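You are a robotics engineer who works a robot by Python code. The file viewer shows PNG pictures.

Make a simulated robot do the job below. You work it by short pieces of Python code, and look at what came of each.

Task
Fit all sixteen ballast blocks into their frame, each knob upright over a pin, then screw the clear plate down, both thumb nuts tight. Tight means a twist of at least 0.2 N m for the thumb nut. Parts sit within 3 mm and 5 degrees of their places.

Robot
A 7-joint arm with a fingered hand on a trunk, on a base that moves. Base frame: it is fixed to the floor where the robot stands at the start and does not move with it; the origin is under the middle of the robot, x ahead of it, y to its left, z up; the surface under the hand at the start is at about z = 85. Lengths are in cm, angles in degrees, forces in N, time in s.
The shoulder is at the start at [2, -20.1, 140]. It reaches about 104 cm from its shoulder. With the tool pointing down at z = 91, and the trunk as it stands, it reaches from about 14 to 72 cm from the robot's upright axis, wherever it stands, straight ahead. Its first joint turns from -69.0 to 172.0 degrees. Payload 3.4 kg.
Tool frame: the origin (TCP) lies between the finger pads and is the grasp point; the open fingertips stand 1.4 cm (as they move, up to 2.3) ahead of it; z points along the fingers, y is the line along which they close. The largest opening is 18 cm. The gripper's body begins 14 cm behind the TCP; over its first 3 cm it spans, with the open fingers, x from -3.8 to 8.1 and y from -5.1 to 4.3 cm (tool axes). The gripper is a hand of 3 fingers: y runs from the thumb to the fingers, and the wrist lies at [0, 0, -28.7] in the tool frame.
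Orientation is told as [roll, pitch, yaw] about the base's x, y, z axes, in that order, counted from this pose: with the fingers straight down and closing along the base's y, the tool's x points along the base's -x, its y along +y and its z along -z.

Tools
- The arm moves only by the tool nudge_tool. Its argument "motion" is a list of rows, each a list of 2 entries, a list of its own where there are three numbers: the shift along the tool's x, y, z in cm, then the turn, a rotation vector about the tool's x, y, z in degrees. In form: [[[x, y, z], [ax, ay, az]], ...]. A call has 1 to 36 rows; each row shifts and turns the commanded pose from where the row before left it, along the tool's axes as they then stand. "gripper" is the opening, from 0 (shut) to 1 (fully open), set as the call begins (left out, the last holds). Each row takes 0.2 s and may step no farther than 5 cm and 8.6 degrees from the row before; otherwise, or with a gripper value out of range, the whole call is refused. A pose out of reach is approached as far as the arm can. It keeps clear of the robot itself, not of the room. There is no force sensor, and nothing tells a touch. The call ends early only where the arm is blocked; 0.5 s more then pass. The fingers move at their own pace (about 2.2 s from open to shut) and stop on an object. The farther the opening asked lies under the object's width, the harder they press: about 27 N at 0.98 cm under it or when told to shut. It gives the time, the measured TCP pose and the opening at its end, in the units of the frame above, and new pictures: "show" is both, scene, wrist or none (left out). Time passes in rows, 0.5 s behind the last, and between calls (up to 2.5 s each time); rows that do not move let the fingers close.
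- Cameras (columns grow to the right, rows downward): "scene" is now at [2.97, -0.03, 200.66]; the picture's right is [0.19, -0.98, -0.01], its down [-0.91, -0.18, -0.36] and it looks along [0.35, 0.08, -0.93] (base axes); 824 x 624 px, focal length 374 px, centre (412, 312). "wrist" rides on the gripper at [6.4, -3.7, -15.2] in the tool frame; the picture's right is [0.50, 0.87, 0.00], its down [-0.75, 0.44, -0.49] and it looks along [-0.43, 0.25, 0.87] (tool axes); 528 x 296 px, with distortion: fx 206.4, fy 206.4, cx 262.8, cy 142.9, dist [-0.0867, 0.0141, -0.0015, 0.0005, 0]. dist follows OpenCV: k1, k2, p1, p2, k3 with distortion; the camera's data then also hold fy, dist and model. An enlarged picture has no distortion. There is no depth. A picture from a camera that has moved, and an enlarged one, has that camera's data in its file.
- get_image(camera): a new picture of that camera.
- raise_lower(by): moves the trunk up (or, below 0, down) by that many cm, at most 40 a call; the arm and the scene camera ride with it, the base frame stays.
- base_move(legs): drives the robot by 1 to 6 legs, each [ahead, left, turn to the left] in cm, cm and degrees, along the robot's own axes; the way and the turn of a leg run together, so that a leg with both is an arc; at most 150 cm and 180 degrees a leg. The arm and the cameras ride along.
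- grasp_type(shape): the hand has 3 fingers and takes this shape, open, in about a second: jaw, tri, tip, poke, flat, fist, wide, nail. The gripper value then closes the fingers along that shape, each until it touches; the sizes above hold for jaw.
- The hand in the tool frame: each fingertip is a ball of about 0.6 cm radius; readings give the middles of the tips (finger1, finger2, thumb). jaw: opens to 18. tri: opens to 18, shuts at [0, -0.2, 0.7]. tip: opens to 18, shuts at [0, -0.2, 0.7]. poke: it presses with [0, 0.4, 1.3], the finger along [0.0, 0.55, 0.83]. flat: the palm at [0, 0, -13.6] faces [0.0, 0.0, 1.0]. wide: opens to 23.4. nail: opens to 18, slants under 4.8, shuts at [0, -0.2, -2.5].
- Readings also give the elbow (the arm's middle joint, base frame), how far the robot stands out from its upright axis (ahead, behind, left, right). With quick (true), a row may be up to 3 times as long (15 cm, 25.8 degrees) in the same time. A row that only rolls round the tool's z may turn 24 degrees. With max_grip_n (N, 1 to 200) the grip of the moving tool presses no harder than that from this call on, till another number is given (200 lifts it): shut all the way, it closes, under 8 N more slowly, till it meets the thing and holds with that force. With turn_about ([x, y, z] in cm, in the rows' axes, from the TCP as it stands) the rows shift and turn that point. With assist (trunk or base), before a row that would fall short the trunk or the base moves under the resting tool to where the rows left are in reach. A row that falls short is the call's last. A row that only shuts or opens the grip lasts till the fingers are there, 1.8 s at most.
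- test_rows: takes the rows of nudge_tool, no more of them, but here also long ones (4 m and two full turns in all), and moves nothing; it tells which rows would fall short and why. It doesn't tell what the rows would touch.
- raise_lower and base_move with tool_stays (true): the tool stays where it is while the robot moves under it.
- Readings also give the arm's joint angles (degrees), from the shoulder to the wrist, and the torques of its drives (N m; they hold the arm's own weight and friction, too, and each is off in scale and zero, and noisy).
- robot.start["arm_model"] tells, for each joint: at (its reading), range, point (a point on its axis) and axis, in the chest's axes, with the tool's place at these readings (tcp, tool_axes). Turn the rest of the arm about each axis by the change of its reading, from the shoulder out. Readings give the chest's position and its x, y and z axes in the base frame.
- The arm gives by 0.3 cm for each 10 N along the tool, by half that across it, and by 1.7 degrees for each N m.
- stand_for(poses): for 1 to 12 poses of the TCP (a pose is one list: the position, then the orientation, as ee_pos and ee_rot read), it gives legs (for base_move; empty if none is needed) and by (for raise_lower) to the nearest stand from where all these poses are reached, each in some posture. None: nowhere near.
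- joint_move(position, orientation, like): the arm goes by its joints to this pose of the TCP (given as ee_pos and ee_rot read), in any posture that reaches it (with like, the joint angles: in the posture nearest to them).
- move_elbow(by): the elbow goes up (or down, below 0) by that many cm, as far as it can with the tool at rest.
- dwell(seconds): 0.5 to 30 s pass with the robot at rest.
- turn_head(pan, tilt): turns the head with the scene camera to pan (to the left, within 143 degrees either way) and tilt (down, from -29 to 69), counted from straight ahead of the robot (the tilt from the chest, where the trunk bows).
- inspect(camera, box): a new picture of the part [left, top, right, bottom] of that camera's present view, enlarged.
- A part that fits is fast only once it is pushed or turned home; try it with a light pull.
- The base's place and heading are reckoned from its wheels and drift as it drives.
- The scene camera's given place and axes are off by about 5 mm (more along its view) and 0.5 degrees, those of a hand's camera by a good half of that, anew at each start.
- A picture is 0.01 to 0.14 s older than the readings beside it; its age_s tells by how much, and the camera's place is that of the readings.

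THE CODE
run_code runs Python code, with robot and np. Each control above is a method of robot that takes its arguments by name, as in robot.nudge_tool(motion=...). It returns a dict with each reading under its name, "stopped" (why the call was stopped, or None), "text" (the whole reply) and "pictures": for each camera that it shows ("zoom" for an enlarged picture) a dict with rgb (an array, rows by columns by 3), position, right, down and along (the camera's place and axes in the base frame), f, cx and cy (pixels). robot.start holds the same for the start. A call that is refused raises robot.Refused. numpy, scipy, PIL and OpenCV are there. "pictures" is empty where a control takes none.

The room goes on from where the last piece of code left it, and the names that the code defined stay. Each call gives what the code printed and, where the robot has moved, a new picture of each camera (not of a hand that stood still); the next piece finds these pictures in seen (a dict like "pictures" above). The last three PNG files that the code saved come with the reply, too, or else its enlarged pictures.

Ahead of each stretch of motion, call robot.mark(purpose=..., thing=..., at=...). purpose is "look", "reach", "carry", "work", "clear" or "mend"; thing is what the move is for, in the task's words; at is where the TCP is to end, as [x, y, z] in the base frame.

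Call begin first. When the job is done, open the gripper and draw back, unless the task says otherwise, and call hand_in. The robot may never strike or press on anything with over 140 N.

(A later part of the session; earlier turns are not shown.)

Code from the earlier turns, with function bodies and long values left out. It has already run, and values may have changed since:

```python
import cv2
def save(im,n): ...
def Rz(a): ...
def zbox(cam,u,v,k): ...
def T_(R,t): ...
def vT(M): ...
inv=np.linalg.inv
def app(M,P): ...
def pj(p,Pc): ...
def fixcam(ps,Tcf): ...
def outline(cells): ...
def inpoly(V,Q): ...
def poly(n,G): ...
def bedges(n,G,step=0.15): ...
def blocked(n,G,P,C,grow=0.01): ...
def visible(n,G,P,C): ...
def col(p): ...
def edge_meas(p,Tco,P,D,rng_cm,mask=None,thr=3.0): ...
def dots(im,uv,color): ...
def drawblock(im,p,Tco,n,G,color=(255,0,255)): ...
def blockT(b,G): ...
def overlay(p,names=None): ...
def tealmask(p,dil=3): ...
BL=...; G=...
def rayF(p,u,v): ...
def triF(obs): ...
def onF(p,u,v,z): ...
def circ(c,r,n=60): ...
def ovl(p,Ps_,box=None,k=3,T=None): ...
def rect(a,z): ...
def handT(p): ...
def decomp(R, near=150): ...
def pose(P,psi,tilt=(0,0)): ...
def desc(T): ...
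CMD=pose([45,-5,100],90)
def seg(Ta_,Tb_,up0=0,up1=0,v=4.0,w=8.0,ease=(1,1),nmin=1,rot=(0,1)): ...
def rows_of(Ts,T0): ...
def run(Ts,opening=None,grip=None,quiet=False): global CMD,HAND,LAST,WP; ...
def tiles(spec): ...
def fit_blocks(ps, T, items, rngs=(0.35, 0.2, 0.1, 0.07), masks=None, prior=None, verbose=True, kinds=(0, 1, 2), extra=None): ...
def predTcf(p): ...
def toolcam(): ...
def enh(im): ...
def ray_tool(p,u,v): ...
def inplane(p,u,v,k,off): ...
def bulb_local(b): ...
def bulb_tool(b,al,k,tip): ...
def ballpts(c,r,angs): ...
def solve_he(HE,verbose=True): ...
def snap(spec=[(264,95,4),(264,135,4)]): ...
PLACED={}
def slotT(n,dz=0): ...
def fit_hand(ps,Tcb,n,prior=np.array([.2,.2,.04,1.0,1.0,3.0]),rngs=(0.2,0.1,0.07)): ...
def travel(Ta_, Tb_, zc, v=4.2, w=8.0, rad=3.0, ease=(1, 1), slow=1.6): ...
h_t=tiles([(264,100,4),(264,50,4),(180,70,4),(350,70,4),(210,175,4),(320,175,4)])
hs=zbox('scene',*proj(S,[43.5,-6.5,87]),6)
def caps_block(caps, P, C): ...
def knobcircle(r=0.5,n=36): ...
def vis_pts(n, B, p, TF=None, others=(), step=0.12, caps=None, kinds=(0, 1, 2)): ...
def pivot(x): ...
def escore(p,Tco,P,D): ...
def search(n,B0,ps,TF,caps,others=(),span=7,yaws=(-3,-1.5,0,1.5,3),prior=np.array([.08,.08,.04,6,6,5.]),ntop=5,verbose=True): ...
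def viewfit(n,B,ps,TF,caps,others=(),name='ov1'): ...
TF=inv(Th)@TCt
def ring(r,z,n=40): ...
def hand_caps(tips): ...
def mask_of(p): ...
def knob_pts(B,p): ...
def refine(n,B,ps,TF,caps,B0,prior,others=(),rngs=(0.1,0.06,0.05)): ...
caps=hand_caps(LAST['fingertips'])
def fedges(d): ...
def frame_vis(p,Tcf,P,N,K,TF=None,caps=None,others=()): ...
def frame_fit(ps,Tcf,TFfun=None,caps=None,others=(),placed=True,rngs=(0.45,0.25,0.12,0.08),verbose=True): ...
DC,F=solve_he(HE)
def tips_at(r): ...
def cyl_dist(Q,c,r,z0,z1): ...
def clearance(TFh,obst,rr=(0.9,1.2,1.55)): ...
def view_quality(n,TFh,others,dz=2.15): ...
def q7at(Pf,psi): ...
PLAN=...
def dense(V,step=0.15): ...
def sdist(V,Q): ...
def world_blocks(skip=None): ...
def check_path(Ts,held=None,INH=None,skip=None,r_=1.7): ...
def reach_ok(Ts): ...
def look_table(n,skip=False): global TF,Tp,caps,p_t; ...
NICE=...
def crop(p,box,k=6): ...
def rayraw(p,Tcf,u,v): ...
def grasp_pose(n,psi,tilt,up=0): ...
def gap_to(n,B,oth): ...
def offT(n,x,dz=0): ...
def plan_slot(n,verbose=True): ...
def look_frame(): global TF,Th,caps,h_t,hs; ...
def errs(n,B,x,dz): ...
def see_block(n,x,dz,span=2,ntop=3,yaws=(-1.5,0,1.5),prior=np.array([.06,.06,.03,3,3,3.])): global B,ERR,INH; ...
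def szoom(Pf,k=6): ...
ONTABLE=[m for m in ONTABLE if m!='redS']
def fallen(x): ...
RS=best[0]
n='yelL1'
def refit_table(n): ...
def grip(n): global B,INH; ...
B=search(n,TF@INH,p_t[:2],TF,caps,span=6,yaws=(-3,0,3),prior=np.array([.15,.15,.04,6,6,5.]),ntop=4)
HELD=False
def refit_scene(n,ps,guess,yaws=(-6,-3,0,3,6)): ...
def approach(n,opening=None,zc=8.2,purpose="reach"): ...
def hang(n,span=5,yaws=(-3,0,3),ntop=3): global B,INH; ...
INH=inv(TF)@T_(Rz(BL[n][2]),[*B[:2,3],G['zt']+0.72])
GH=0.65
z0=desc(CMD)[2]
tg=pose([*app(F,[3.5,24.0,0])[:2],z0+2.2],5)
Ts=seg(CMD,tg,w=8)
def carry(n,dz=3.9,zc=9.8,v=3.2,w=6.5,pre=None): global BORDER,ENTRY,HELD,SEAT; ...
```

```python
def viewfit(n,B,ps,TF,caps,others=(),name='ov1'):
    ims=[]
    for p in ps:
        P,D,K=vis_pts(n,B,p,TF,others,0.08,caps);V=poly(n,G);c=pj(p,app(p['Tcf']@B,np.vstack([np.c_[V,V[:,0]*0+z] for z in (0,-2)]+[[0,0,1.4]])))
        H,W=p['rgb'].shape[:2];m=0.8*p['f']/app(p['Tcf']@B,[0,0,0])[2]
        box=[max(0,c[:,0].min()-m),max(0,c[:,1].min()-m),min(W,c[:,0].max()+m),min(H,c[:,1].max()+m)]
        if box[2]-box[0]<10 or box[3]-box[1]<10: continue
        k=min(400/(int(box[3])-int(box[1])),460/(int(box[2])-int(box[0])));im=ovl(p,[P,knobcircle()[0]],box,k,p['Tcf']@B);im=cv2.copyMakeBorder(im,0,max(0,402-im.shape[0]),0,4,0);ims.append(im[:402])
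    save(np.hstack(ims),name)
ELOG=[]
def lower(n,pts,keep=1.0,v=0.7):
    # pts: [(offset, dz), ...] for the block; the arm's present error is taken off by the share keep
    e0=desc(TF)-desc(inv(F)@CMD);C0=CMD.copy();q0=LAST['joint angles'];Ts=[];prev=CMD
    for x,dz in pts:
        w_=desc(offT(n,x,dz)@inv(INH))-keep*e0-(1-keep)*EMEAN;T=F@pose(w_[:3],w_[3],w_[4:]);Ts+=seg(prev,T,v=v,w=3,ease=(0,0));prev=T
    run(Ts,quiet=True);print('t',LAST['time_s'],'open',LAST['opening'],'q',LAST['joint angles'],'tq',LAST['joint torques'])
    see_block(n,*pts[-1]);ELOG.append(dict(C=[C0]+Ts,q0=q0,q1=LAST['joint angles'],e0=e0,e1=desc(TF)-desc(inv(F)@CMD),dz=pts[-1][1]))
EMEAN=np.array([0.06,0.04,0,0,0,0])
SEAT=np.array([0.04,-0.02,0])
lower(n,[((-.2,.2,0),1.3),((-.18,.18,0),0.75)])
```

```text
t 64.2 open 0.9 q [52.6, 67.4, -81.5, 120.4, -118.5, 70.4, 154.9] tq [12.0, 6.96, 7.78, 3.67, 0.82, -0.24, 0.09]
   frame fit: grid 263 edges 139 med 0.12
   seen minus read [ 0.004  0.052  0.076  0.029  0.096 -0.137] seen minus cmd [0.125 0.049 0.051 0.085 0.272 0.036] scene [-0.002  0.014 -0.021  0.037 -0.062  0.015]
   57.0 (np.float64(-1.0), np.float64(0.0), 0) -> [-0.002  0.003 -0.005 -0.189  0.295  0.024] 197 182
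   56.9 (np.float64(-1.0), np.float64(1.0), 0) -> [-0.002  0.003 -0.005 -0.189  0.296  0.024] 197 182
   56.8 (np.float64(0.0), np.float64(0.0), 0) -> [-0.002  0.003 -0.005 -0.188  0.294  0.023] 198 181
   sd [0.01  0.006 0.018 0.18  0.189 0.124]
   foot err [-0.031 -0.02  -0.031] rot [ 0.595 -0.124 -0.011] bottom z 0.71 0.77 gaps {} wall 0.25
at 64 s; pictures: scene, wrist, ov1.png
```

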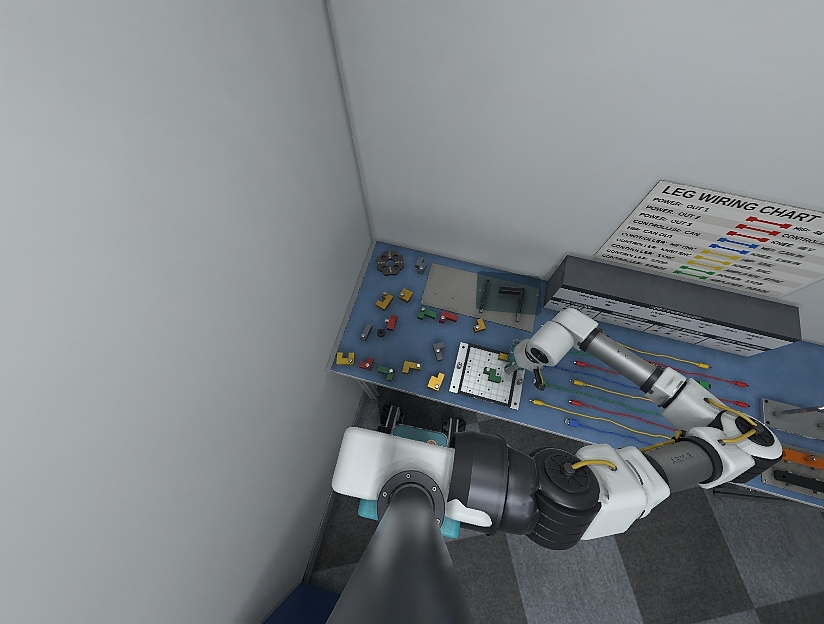

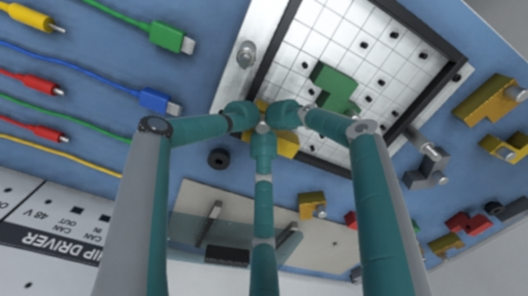

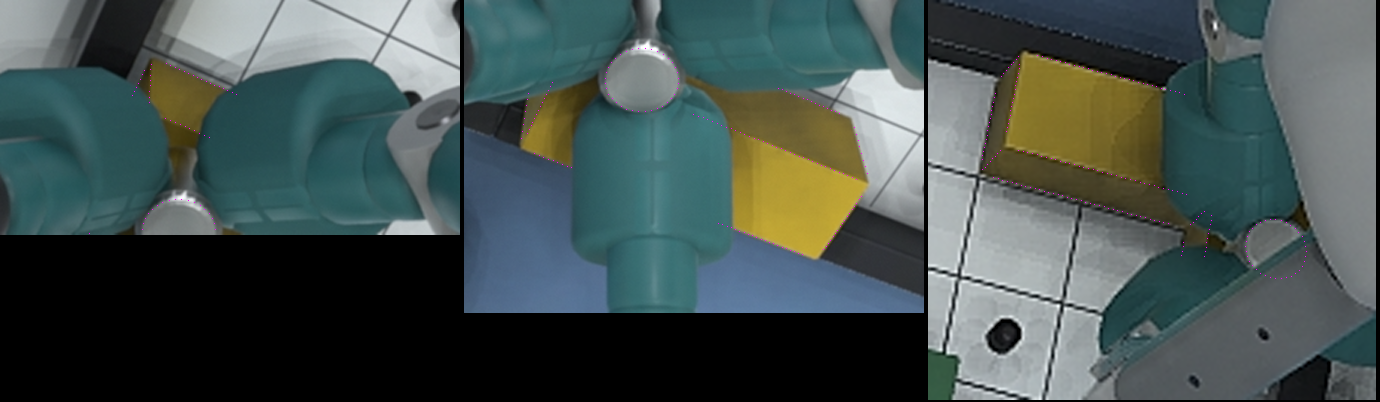

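```python
lower(n,[(SEAT,0.62),(SEAT,-0.04)],v=0.4)
```

```text
t 65.4 open 0.96 q [53.7, 66.4, -83.4, 119.3, -119.2, 70.3, 155.5] tq [12.33, 7.5, 8.37, 3.53, 0.5, -0.09, 0.03]
   frame fit: grid 252 edges 143 med 0.12
   seen minus read [-0.081  0.067  0.148 -0.     0.052 -0.045] seen minus cmd [ 0.154  0.107  0.081  0.083  0.068 -0.127] scene [ 0.005  0.011 -0.02   0.026 -0.061  0.017]
   57.2 (np.float64(-1.0), np.float64(-1.0), 0) -> [ 0.01  -0.     0.005 -0.185  0.111  0.432] 221 207
   56.7 (np.float64(0.0), np.float64(0.0), 0) -> [ 0.01  -0.     0.005 -0.186  0.11   0.43 ] 221 207
   56.1 (np.float64(0.0), np.float64(-1.0), 0) -> [ 0.01  -0.     0.005 -0.185  0.11   0.431] 221 207
   sd [0.011 0.006 0.017 0.17  0.194 0.121]
   foot err [0.033 0.055 0.036] rot [-0.019 -0.272  0.419] bottom z -0.01 0.01 gaps {} wall 0.01
at 65 s; pictures: scene, wrist, ov1.png
```

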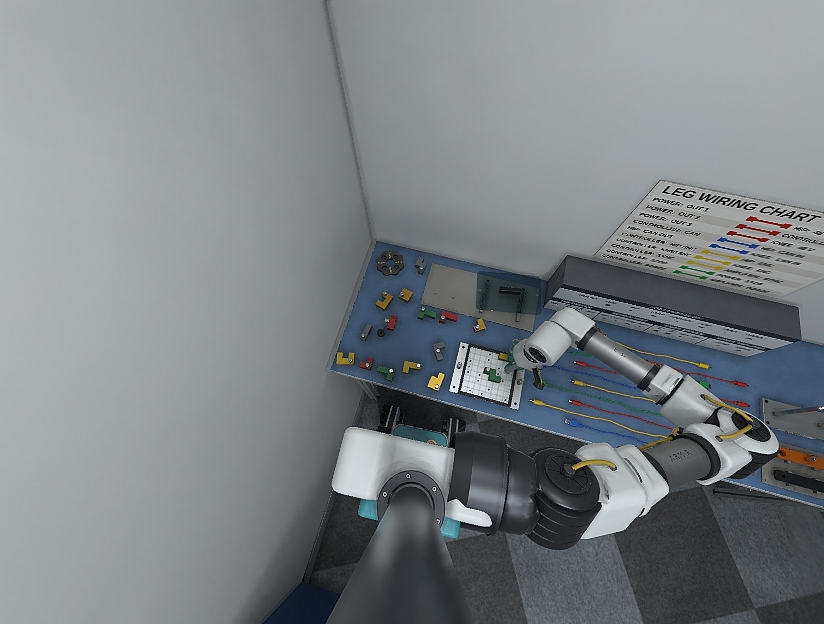

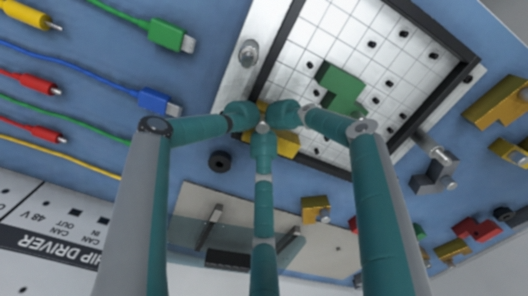

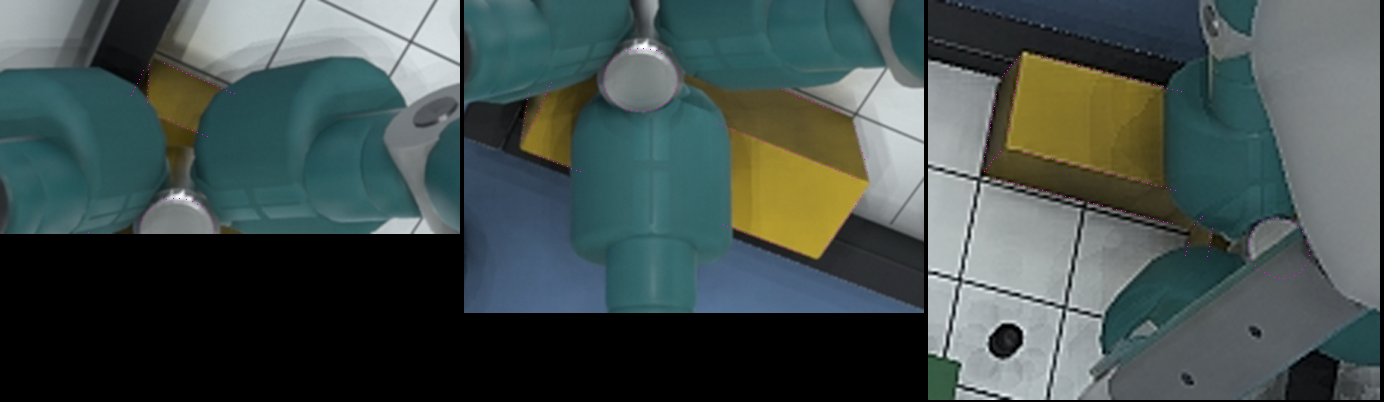

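```python
def refine_flat(n,ps,B0,others):
    global vis_pts
    _v=vis_pts
    vis_pts=lambda n,B,p,TF=None,others=(),step=0.12,caps=None:_v(n,B,p,TF,others,step,caps,kinds=(0,))
    try:
        Bf=T_(Rz(np.degrees(np.arctan2(B0[1,0],B0[0,0]))),[*B0[:2,3],G['H']])
        return refine(n,Bf,ps,TF,caps,Bf,np.array([.08,.08,.002,.02,.02,1.5]),others,rngs=(.07,.05,.045))
    finally: vis_pts=_v
def relpose(m,Bm): return np.r_[Bm[:2,3]-slotT(m)[:2,3],vT(inv(slotT(m))@Bm)[5]]
def update_placed(ms=None):
    for m in ms or list(PLACED):
        Bq=refine_flat(m,h_t+[hs],PLACED[m],[(k,v) for k,v in PLACED.items() if k!=m]+([(n,B)] if HELD else []))
        if Bq[2]>25: PLACED[m]=Bq[0]
        print('   ',m,relpose(m,PLACED[m]),Bq[1],Bq[2])
def release(n,opening=2.2):
    global HELD
    robot.mark(purpose="clear",thing=NICE[n]+" ballast block",at=[float(x) for x in CMD[:3,3]+[0,0,4]])
    run([CMD],opening=opening,quiet=True);print('released: open',LAST['opening'],LAST['fingertips']);HELD=False;PLACED[n]=B.copy();look_frame();update_placed()
release(n)
RS[:3,3]=[8.156,34.198,1.85]
piv=np.array([32.24,-0.81]);rr=4.12
def push_pose(ang,rad): return pose([8.12,piv[0]+rad*np.cos(np.radians(ang))-rr,piv[1]+rad*np.sin(np.radians(ang))+0.8],60)
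st_=pose([8.12,36.55-rr,0.95+0.8],60)
Ts=travel(CMD,F@st_,F[2,3]+8.5,rad=2.4)
robot.mark(purpose="mend",thing="fallen red S ballast block",at=[float(x) for x in (F@st_)[:3,3]])
print([np.round(desc(inv(F)@T),1) for T in Ts[:5]+Ts[-6:]])
run(Ts[:3],quiet=True) if False else None
print(reach_ok(Ts))
for T in Ts[:6]:
    Tf=inv(F)@T;print(np.round(app(Tf,tips_at(4.1)),1).tolist())
```

```text
released: open 2.29 [[1.59, 0.88, 0.7], [-1.55, 0.89, 0.7], [0.07, -1.72, 0.68]]
   frame fit: grid 264 edges 156 med 0.11
   seen minus read [-0.056 -0.057  0.023  0.017  0.052 -0.151] seen minus cmd [ 0.231  0.09  -0.004  0.077  0.065 -0.158] scene [ 0.004  0.01  -0.022  0.043 -0.065  0.018]
    greenZ [-0.086 -0.04   0.228] 179 166
    yelL1 [0.072 0.035 0.615] 287 252
[array([ 4.3, -6.2,  4.1, -4.9,  2.3, -4.1]), array([ 4.3, -6.2,  5.8, -4.9,  2.3, -4.1]), array([ 4.5, -4.8,  7.9, -2.5,  2.2, -4. ]), array([ 4.9, -1. ,  8.5,  3.9,  1.9, -3.6]), array([ 5.2,  3. ,  8.5, 10.6,  1.7, -3.1]), array([ 7.6, 26.8,  8.5, 50.5,  0.3, -0.6]), array([ 7.9, 30.6,  8.1, 57. ,  0.1, -0.2]), array([ 8.1, 32.4,  6. , 60. ,  0. ,  0. ]), array([ 8.1, 32.4,  3.9, 60. ,  0. ,  0. ]), array([ 8.1, 32.4,  2.5, 60. ,  0. ,  0. ]), array([ 8.1, 32.4,  1.8, 60. ,  0. ,  0. ])]
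True
[[1.0, -3.8, 3.2], [8.1, -4.5, 3.7], [4.1, -10.3, 3.2]]
[[1.0, -3.8, 4.9], [8.1, -4.5, 5.4], [4.1, -10.3, 4.9]]
[[1.1, -2.6, 7.1], [8.2, -2.9, 7.6], [4.4, -8.9, 7.1]]
[[1.2, 0.8, 7.6], [8.3, 1.3, 8.1], [5.2, -5.0, 7.7]]
[[1.4, 4.4, 7.6], [8.4, 5.7, 8.0], [6.0, -1.0, 7.7]]
[[1.7, 7.9, 7.6], [8.4, 10.0, 8.0], [6.9, 3.0, 7.8]]
at 67 s; pictures: scene, wrist, 395_zoom.png, 396_zoom.png, 398_zoom.png
```

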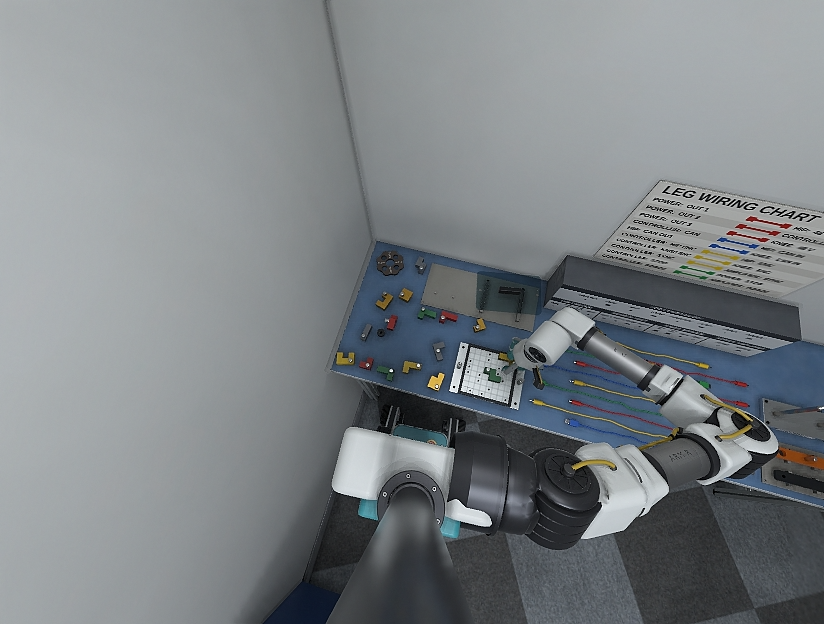

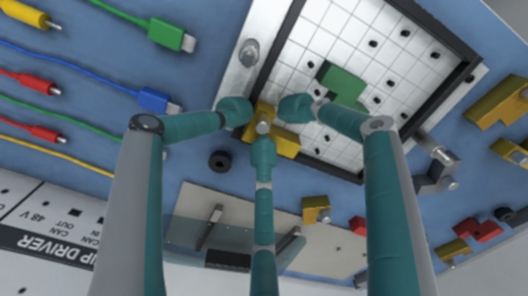

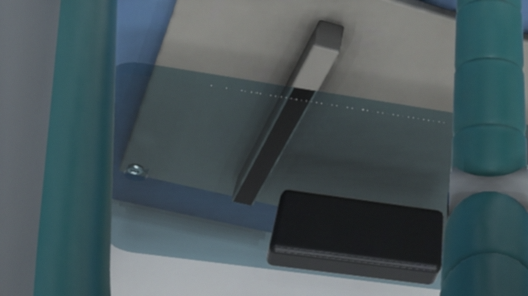

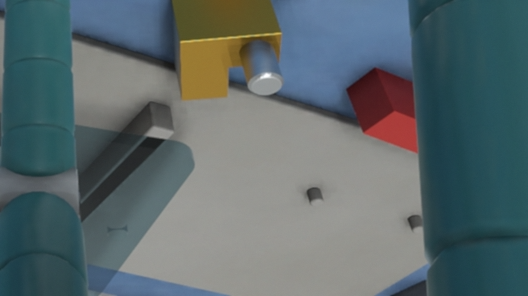

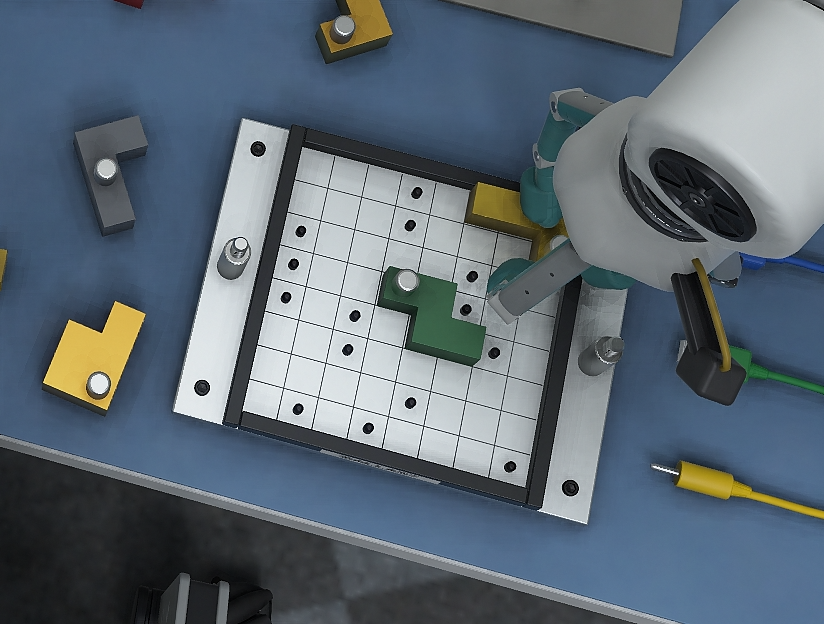

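```python
up=pose([8.12,36.55-rr,7.5],60)
Ts=travel(CMD,F@up,F[2,3]+8.5,rad=2.4);run(Ts,quiet=True)
run(seg(CMD,F@st_,v=1.5,nmin=7),opening=7.0)
BL['redS']=np.array([8.2,33,0]);look_table('redS')
print('tips in frame',app(TF,LAST['fingertips']))
Bq=refine('redS',RS,p_t[:4],TF,caps,RS,np.array([.2,.03,.2,.3,3,.3]),rngs=(.2,.1,.06));print(Bq[0],Bq[1:3]);viewfit('redS',Bq[0],p_t[:2],TF,caps)
```

```text
t 71.8 open 7.01 cmd [51.707 26.165 87.574 60.232 -0.003 -0.029] hand-cmd [ 0.174  0.029  0.106  0.009 -0.153  0.096]
   q [63.5, 4.8, -90.8, 78.9, -115.6, 82.4, 109.9] tq [19.95, -3.17, 8.19, 3.19, 0.72, -0.13, 0.01] tips [[3.58, 2.16, 0.77], [-3.57, 2.06, 0.78], [0.0, -4.07, 0.8]] trunk 3.7
n 425 med 0.25 inl 0.79
   seen minus read [-0.044  0.062  0.031  0.128  0.068  0.021] seen minus cmd [ 0.132  0.093  0.137  0.125 -0.104  0.159]
tips in frame [[ 4.594 30.493  1.131]
 [ 8.242 36.643  1.1  ]
 [11.779 30.494  1.081]]
[[ 0.999 -0.005 -0.031  8.187]
 [ 0.031 -0.002  1.    34.202]
 [-0.005 -1.    -0.002  1.848]
 [ 0.     0.     0.     1.   ]] (294, np.int64(247))
at 72 s; pictures: scene, wrist, ov1.png
```

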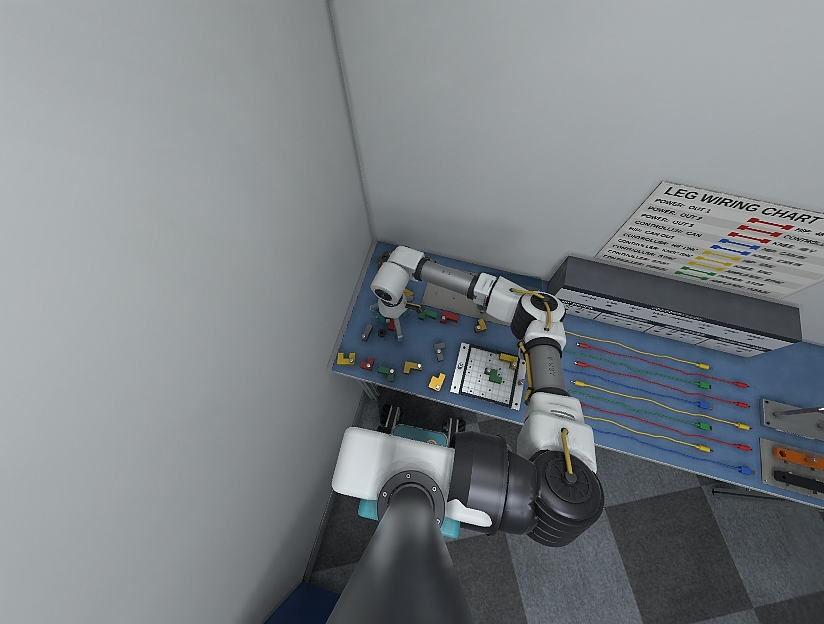

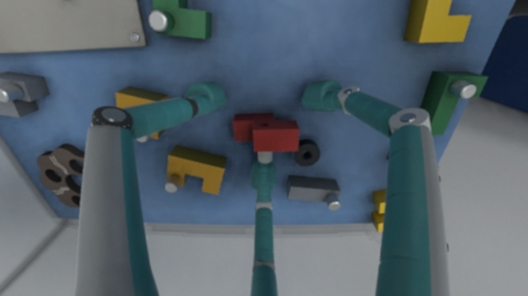

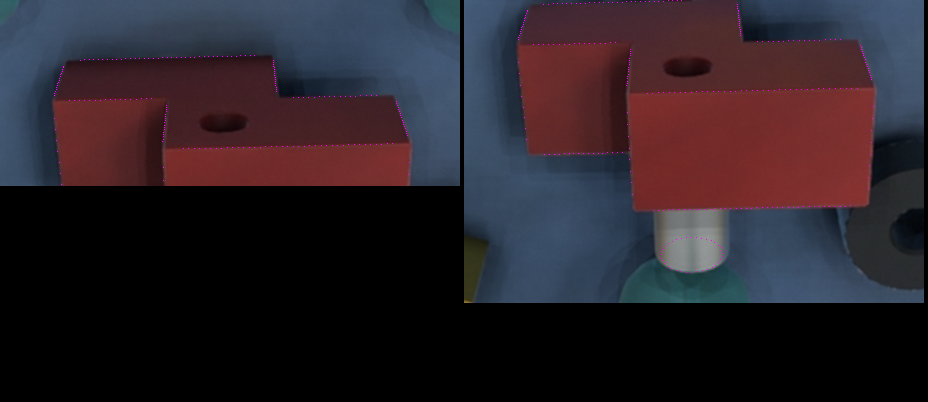

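```python
tip0=app(TF,LAST['fingertips'])[1]
pts=[np.array([8.15+0.031*(4.25*np.cos(np.radians(26))-4.25*np.cos(np.radians(a))),piv[0]+4.22*np.cos(np.radians(a)),piv[1]+4.22*np.sin(np.radians(a))]) for a in [26,29,34,40,46,52,58,63,67,70,72]]
pts=[(tip0+pts[0])/2]+pts
Ts=[T_(np.eye(3),F[:3,:3]@(p_-tip0))@CMD for p_ in pts]
robot.mark(purpose="mend",thing="fallen red S ballast block",at=[float(x) for x in Ts[-1][:3,3]])
run(Ts);look_table('redS')
save(cv2.resize(zbox('wrist',264,110,2.5)['rgb'],None,fx=2,fy=2,interpolation=cv2.INTER_CUBIC),'ov1')
```

```text
t 74.6 open 7.02 cmd [51.705 23.065 89.678 60.232 -0.003 -0.029] hand-cmd [ 0.126  0.11   0.053  0.098 -0.071  0.129]
   q [65.0, 9.7, -90.1, 85.5, -114.5, 84.0, 111.0] tq [20.58, -1.74, 8.76, 3.64, 0.85, 0.03, 0.15] tips [[3.58, 2.16, 0.77], [-3.57, 2.06, 0.78], [0.0, -4.07, 0.8]] trunk 3.7
n 514 med 0.18 inl 0.93
   seen minus read [-0.064  0.044 -0.023  0.04   0.085 -0.012] seen minus cmd [ 0.065  0.156  0.03   0.125 -0.005  0.158]
at 75 s; pictures: scene, wrist, ov1.png
```

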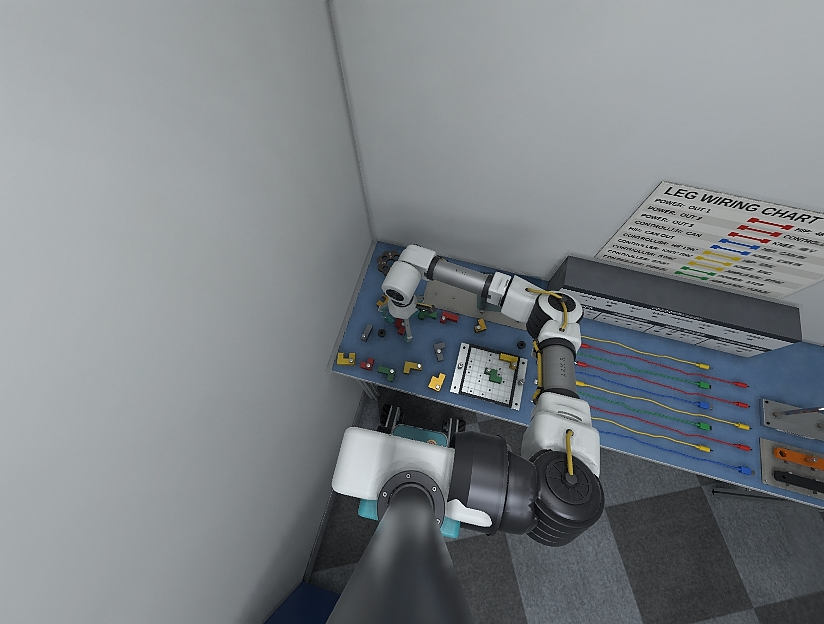

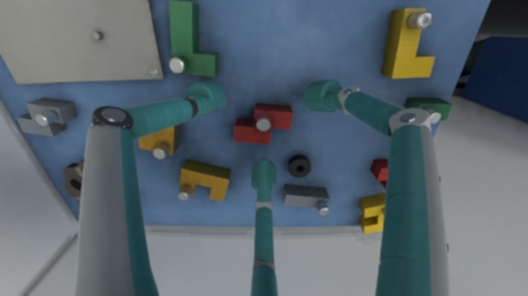

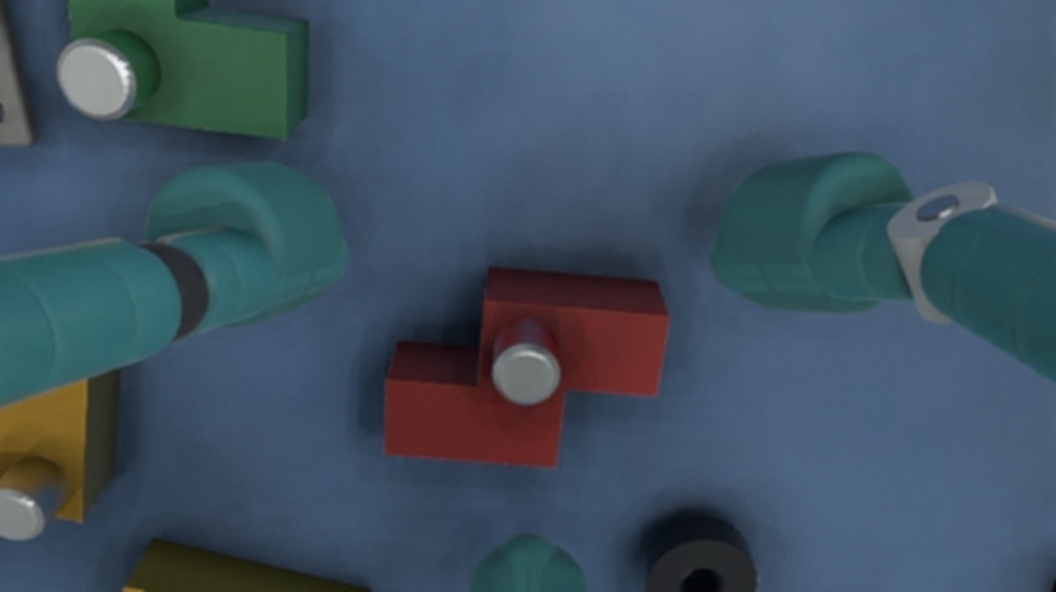

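```python
n='redS';ONTABLE.append(n)
k=onF(p_t[0],264,148+(124-100)*4,G['zt']+1.4);print(k);BL[n]=np.array([k[0],k[1],-3.]);
out=[refine(n,blockT(BL[n]+[dx,dy,0],G),p_t[:2],TF,caps,blockT(BL[n],G),np.array([.5,.5,.002,.02,.02,5.]),rngs=(.3,.15,.08,.05)) for dx in(-.2,.2) for dy in (-.2,.2)]
Bq=max(out,key=lambda o:o[2]);BL[n]=np.array([*Bq[0][:2,3],vT(Bq[0])[5]]);print(BL[n],Bq[1:3])
PLAN[n]=(115,(0,0));GPT=np.array([0,-0.14,0.71]);GH=0.65
def grip(n):
    global INH,B
    want=grasp_pose(n,*PLAN[n],0);e=desc(TF)-desc(inv(F)@CMD);want[:3,3]+=0.4*(e[:3]-EMEAN[:3])
    run(seg(CMD,CMD@inv(TF)@want,v=0.7,nmin=2,ease=(0,0)),quiet=True)
    run([CMD],opening=0,grip=7,quiet=True);print('   7 N: open',LAST['opening'],LAST['fingertips'])
    run([CMD],opening=0,grip=200,quiet=True);print('t',LAST['time_s'],'full: open',LAST['opening'],LAST['fingertips'])
    look_table(n,skip=True)
    B0=blockT(BL[n],G);B=search(n,B0,p_t[:2],TF,caps,span=0,yaws=(-4,-2,0,2,4),prior=np.array([.2,.2,.03,1,1,4.]),ntop=3,verbose=False)
    INH=inv(TF)@B;print('   moved by grip',vT(inv(B0)@B),'grip point in tool',app(INH,[0,0,GH]));viewfit(n,B,p_t[:2],TF,caps)
Ts=seg(CMD,F@grasp_pose(n,*PLAN[n],1.0),up0=1.0,up1=1.5)
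robot.mark(purpose="reach",thing="red S ballast block",at=[float(x) for x in (F@grasp_pose(n,*PLAN[n]))[:3,3]])
check_path(Ts,skip=n,r_=4.1);run(Ts,opening=2.5);look_table(n);refit_table(n)
grip(n)
```

```text
[ 8.155 29.691  2.544]
[ 8.199 29.842 -5.099] (297, np.int64(242))
   path: 10 rows; clearance block 9.00 fingers 2.58 left wall 11.9 back wall 21.1
t 77.1 open 2.42 cmd [ 51.669  23.518  89.327 115.232  -0.003  -0.029] hand-cmd [-0.026  0.098 -0.027  0.136 -0.187  0.163]
   q [68.9, 8.4, -95.7, 84.2, -110.2, 79.8, 57.5] tq [21.31, -1.91, 8.62, 3.0, 0.69, 0.0, 0.02] tips [[1.59, 0.88, 0.79], [-1.62, 0.96, 0.78], [0.0, -1.92, 0.6]] trunk 3.7
n 701 med 0.39 inl 0.73
   seen minus read [ 0.102 -0.054  0.094 -0.085  0.007  0.106] seen minus cmd [ 0.075  0.048  0.067  0.039 -0.225  0.277]
   block vs map [-0.006  0.007  0.    -0.001  0.     0.52 ] (227, np.int64(171))
   7 N: open 1.11 [[0.89, 0.49, 0.8], [-1.1, 0.61, 0.75], [0.01, -1.14, 0.7]]
t 79.7 full: open 1.09 [[0.74, 0.34, 0.69], [-0.88, 0.45, 0.59], [-0.03, -0.92, 0.51]]
n 399 med 0.37 inl 0.78
   seen minus read [-0.124 -0.13  -0.049  0.03  -0.036 -0.024] seen minus cmd [ 0.101  0.006 -0.     0.178 -0.156  0.15 ]
   sd [0.01  0.007 0.021 0.195 0.227 0.162]
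   moved by grip [-0.12   0.032  0.009  0.168 -0.248  0.614] grip point in tool [-0.134 -0.028  0.661]
at 80 s; pictures: scene, wrist, ov2.png, ov1.png
```

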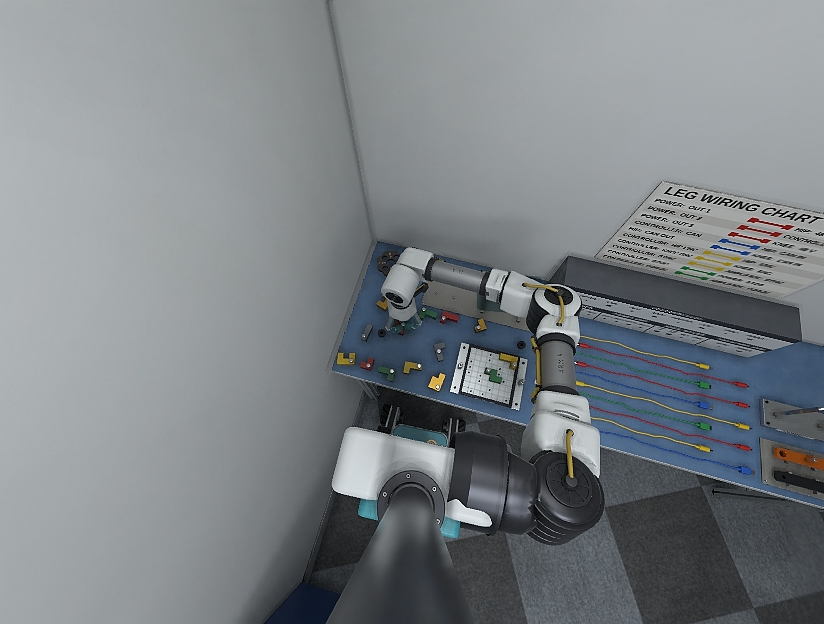

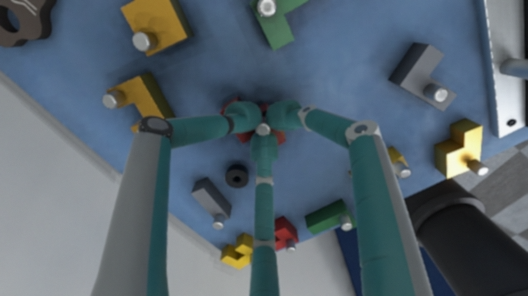

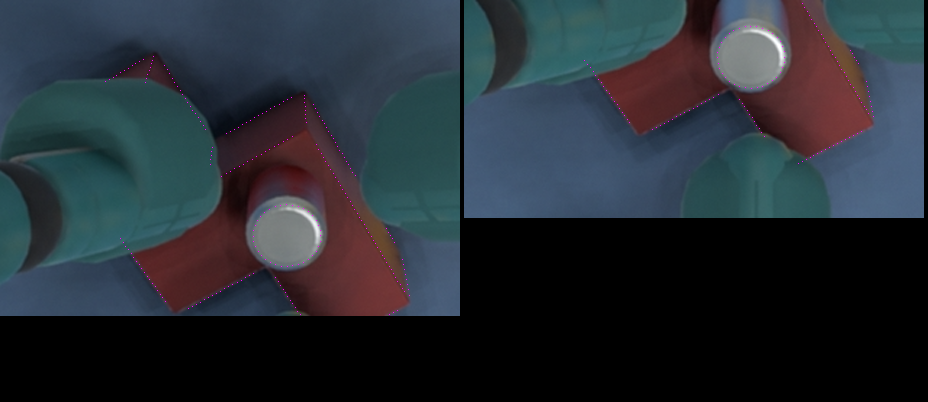

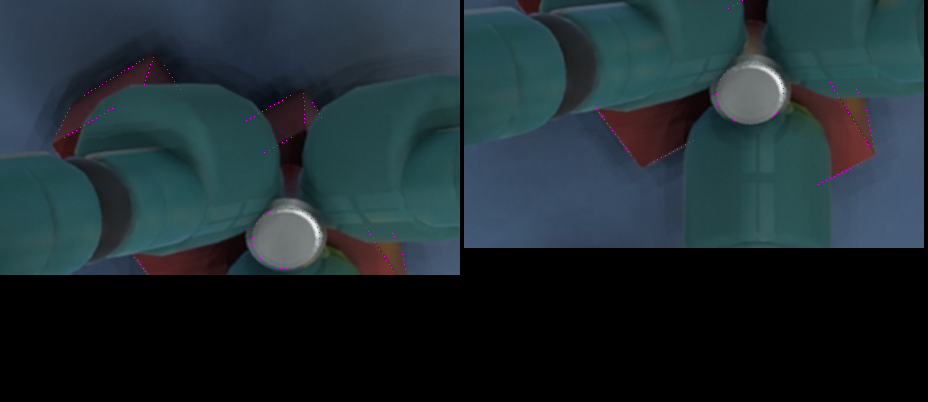

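```python
robot.mark(purpose="carry",thing=NICE[n]+" ballast block",at=[float(x) for x in (F@slotT(n)@inv(INH))[:3,3]])
d0=desc(CMD);tg=pose(d0[:3]+[-1.5,-2.0,1.5],d0[3]-20,d0[4:])
Ts=seg(CMD,tg,up0=1.0,v=1.5,w=6.5);check_path(Ts,n,INH)
run(Ts,opening=0,grip=16);hang(n,5)
```

```text
path: 5 rows; clearance block 5.64 fingers 6.05 left wall 15.0 back wall 21.3
t 81.2 open 1.03 cmd [50.101 21.484 89.787 95.193  0.222 -0.305] hand-cmd [ 0.134  0.135  0.071  0.11   0.018 -0.064]
   q [67.4, 12.2, -94.1, 90.7, -113.0, 81.6, 79.9] tq [20.89, -1.17, 9.78, 3.67, 1.04, 0.01, 0.1] tips [[0.61, 0.43, 0.69], [-0.93, 0.65, 0.67], [0.0, -0.99, 0.61]] trunk 3.7
n 356 med 0.17 inl 0.88
   seen minus read [-0.068 -0.091 -0.062  0.087  0.009  0.028] seen minus cmd [ 0.067  0.047  0.009  0.184 -0.014 -0.014]
   28.7 (np.float64(0.0), np.float64(-1.0), 0) -> [ 0.023  0.032 -0.028 -1.085 -0.427 -0.44 ] 138 125
   28.5 (np.float64(-1.0), np.float64(-2.0), 0) -> [ 0.023  0.032 -0.028 -1.085 -0.427 -0.441] 138 125
   27.0 (np.float64(-1.0), np.float64(-1.0), 0) -> [ 0.023  0.032 -0.028 -1.085 -0.427 -0.441] 138 125
   sd [0.013 0.01  0.028 0.207 0.197 0.207]
grip point in tool [-0.151 -0.063  0.689] knob axis in tool [-1.139 -0.005] tilt [-0.388  0.924] over bench 1.44 1.51
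at 81 s; pictures: scene, wrist, ov1.png
```

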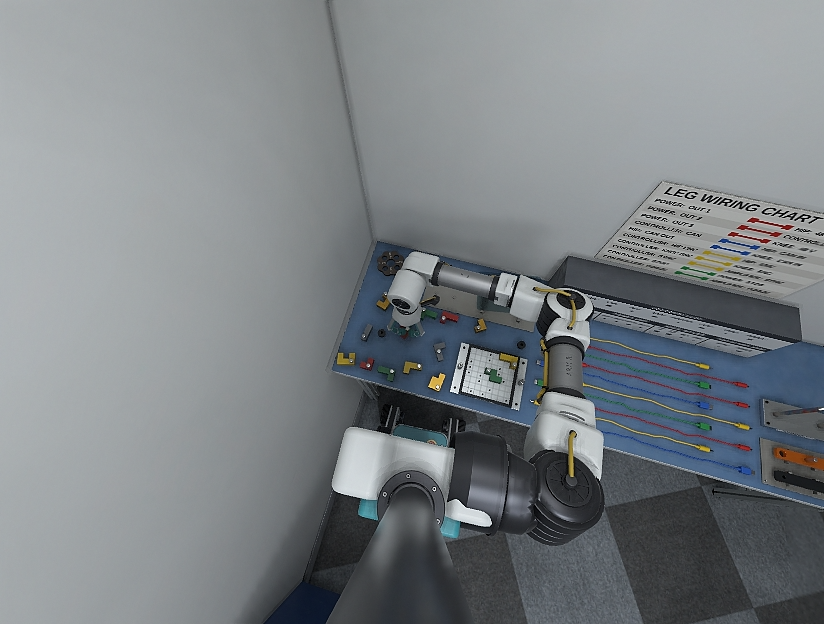

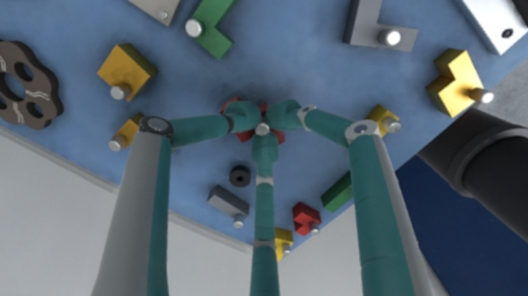

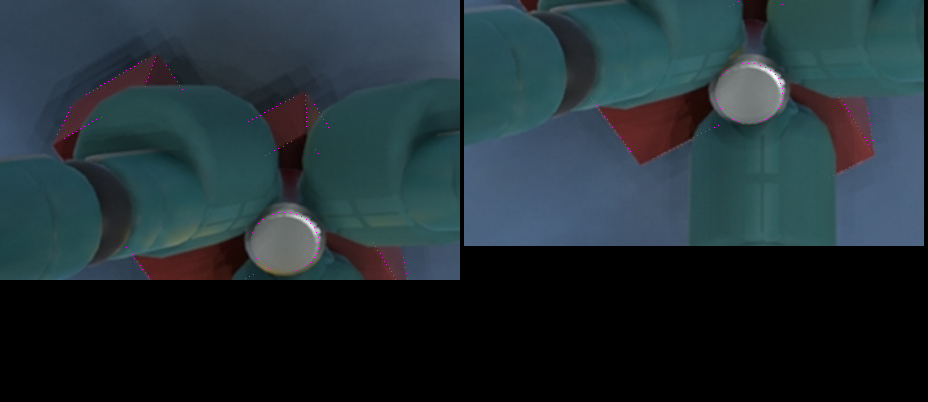

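```python
carry(n,dz=3.7)
```

```text
seat [-0.  -0.   0.5] ({'greenZ': 0.16, 'yelL1': 0.07}, 1.86) entry [-0.025  0.1    0.   ] ({'greenZ': 0.15, 'yelL1': 0.14}, 1.91)
   path: 17 rows; clearance block 0.54 fingers 3.36 left wall 15.8 back wall 24.1
   to [46.228 -8.914 92.816 29.779  0.558 -1.019]
t 85.1 open 1.04 cmd [46.228 -8.914 92.816 29.779  0.558 -1.019] hand-cmd [ 0.068  0.026 -0.14   0.009 -0.275  0.058]
   q [62.7, 61.1, -88.6, 122.9, -114.8, 78.1, 128.6] tq [13.65, 4.1, 8.05, 3.9, 0.81, -0.15, 0.12] tips [[0.57, 0.39, 0.66], [-0.98, 0.44, 0.63], [0.0, -0.99, 0.61]] trunk 3.7
   frame fit: grid 326 edges 319 med 0.12
   seen minus read [ 0.04   0.053  0.114  0.019 -0.007 -0.139] seen minus cmd [ 0.112  0.08  -0.027  0.016 -0.278 -0.035] scene [-0.002  0.001 -0.026  0.014 -0.066  0.012]
   39.4 (np.float64(2.0), np.float64(0.0), -2) -> [ 0.028  0.06  -0.001  0.354  0.352 -1.171] 158 133
   38.9 (np.float64(1.0), np.float64(-1.0), -2) -> [ 0.028  0.06  -0.001  0.354  0.352 -1.17 ] 158 133
   38.6 (np.float64(1.0), np.float64(0.0), -2) -> [ 0.028  0.06  -0.001  0.355  0.352 -1.171] 158 133
   38.5 (np.float64(3.0), np.float64(0.0), -2) -> [ 0.028  0.06  -0.001  0.355  0.352 -1.17 ] 158 133
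   38.1 (np.float64(2.0), np.float64(-1.0), -2) -> [ 0.028  0.06  -0.001  0.355  0.352 -1.171] 158 133
   sd [0.009 0.008 0.02  0.197 0.211 0.14 ]
   foot err [ 0.19   0.052 -0.027] rot [ 0.074 -0.392 -1.156] bottom z 3.67 3.69 gaps {'greenZ': 0.35, 'yelL1': -0.06} wall 1.71
   grip point [-0.189 -0.117  0.69 ] axis in tool [-0.655 -0.131]
at 85 s; pictures: scene, wrist, ov1.png
```

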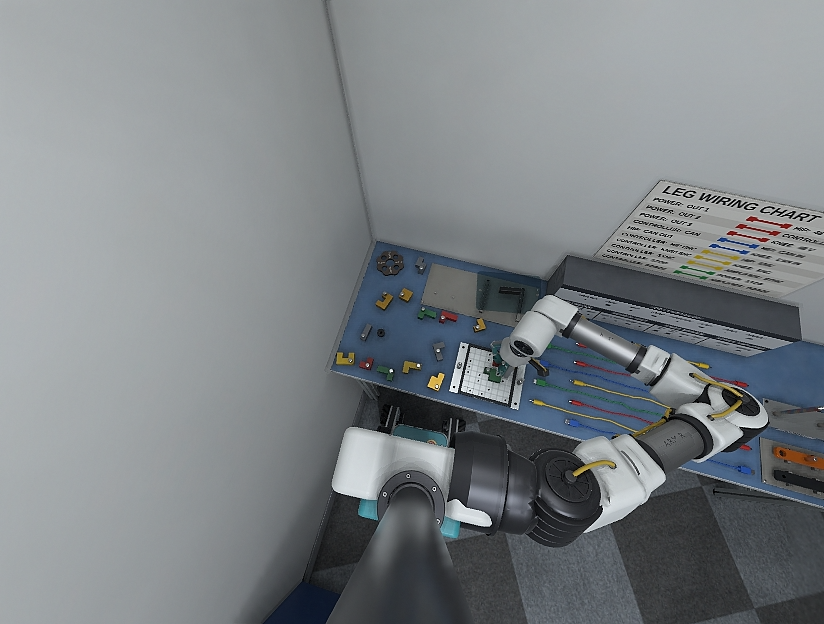

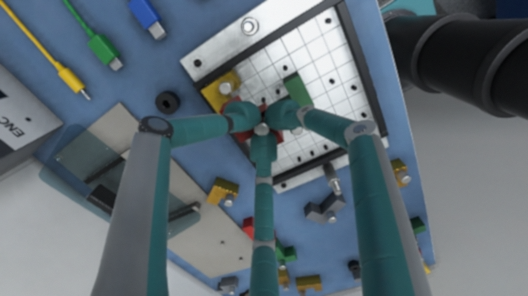

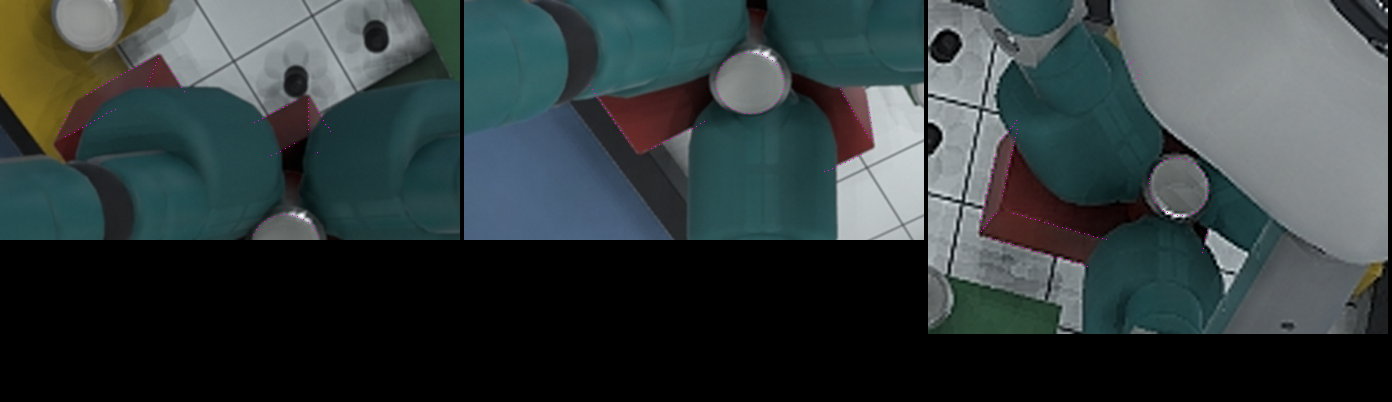

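```python
ENTRY=np.array([-0.02,0.2,0.])
lower(n,[(ENTRY,2.15)],keep=0.7)
```

```text
t 86.1 open 1.04 q [61.3, 60.6, -89.2, 121.5, -115.9, 76.6, 127.3] tq [13.14, 5.21, 7.71, 3.63, 0.82, -0.16, 0.02]
   frame fit: grid 315 edges 297 med 0.12
   seen minus read [-0.007  0.148  0.014  0.013  0.01  -0.097] seen minus cmd [ 0.18   0.078  0.013 -0.079  0.009 -0.188] scene [-0.005  0.005 -0.024  0.007 -0.056  0.012]
   41.2 (np.float64(-1.0), np.float64(-1.0), 0) -> [-0.004  0.003 -0.016 -0.162 -0.219  0.061] 160 145
   40.6 (np.float64(-1.0), np.float64(0.0), 0) -> [-0.004  0.003 -0.016 -0.163 -0.219  0.061] 160 145
   40.4 (np.float64(0.0), np.float64(-1.0), 0) -> [-0.004  0.003 -0.016 -0.162 -0.219  0.062] 160 145
   sd [0.008 0.007 0.017 0.201 0.209 0.147]
   foot err [0.089 0.016 0.016] rot [-0.014 -0.001 -0.029] bottom z 2.17 2.17 gaps {'greenZ': 0.24, 'yelL1': 0.05} wall 1.82
at 86 s; pictures: scene, wrist, ov1.png
```

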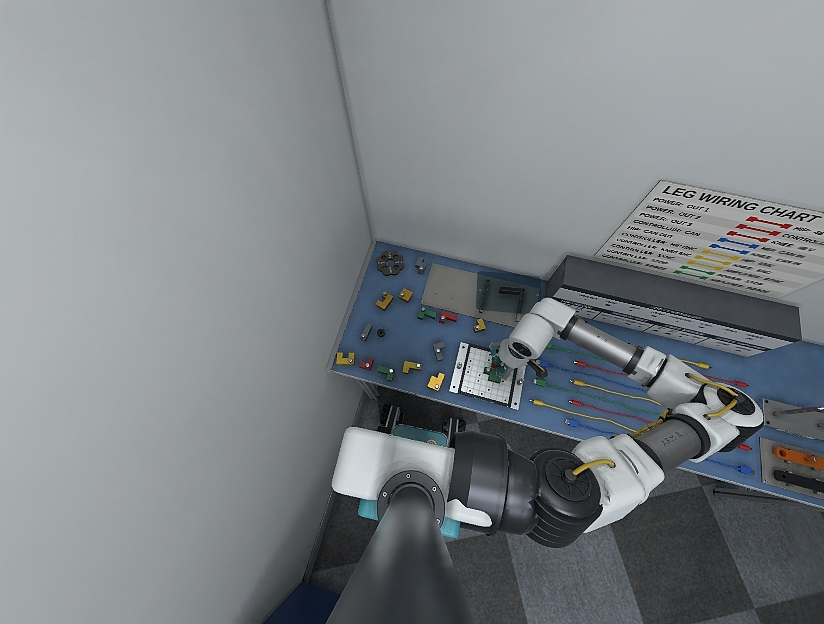

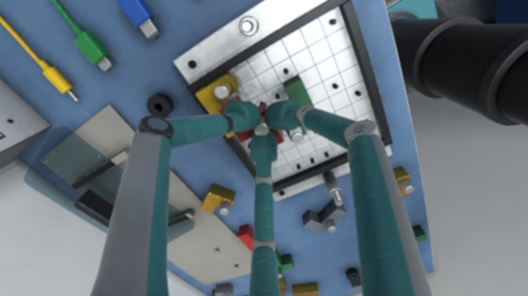

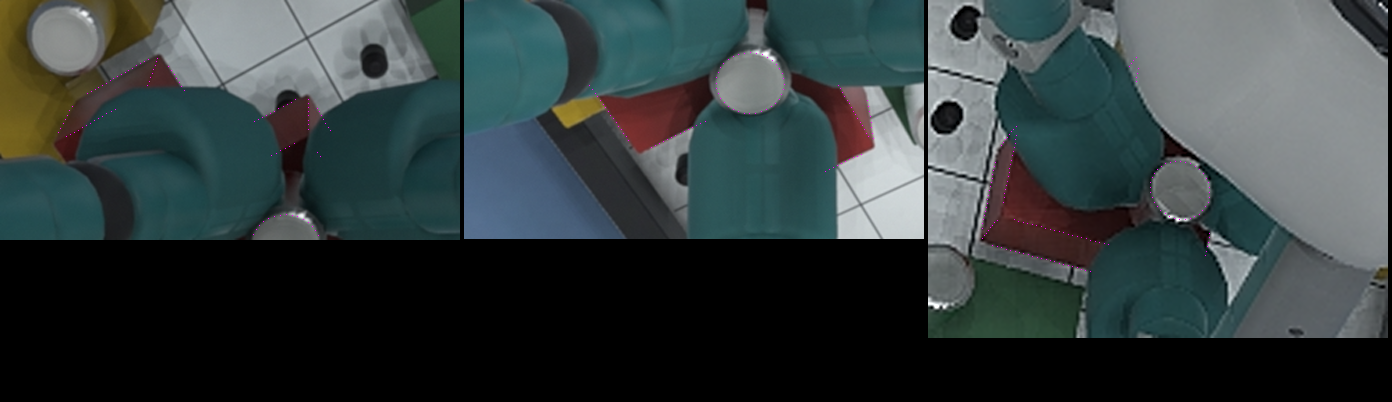

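```python
EMEAN=np.array([0.13,0.07,0.02,0,0,0])
SEAT=np.array([0.02,0.0,0.3])
lower(n,[(ENTRY,2.08),(ENTRY,1.5),(SEAT,0.7)],keep=0.8)
```

```text
t 87.2 open 0.98 q [60.0, 60.3, -89.7, 120.2, -117.2, 75.1, 126.3] tq [13.56, 5.87, 7.74, 3.62, 0.77, -0.17, -0.04]
   frame fit: grid 309 edges 277 med 0.14
   seen minus read [-0.081  0.1    0.056  0.002  0.016 -0.077] seen minus cmd [ 0.174  0.091  0.002  0.064  0.051 -0.034] scene [-0.008  0.005 -0.028  0.02  -0.059  0.01 ]
   31.5 (np.float64(0.0), np.float64(-1.0), 0) -> [ 0.034  0.022 -0.011 -0.651  0.733 -0.505] 131 119
   31.2 (np.float64(0.0), np.float64(-1.0), -1.5) -> [ 0.034  0.022 -0.011 -0.651  0.733 -0.505] 131 119
   30.9 (np.float64(-1.0), np.float64(-1.0), 0) -> [ 0.034  0.022 -0.011 -0.649  0.733 -0.504] 131 119
   sd [0.008 0.007 0.017 0.254 0.236 0.178]
   foot err [-0.01   0.016 -0.023] rot [ 0.774  0.768 -0.377] bottom z 0.61 0.72 gaps {'greenZ': 0.18, 'yelL1': 0.06} wall 1.88
at 87 s; pictures: scene, wrist, ov1.png
```

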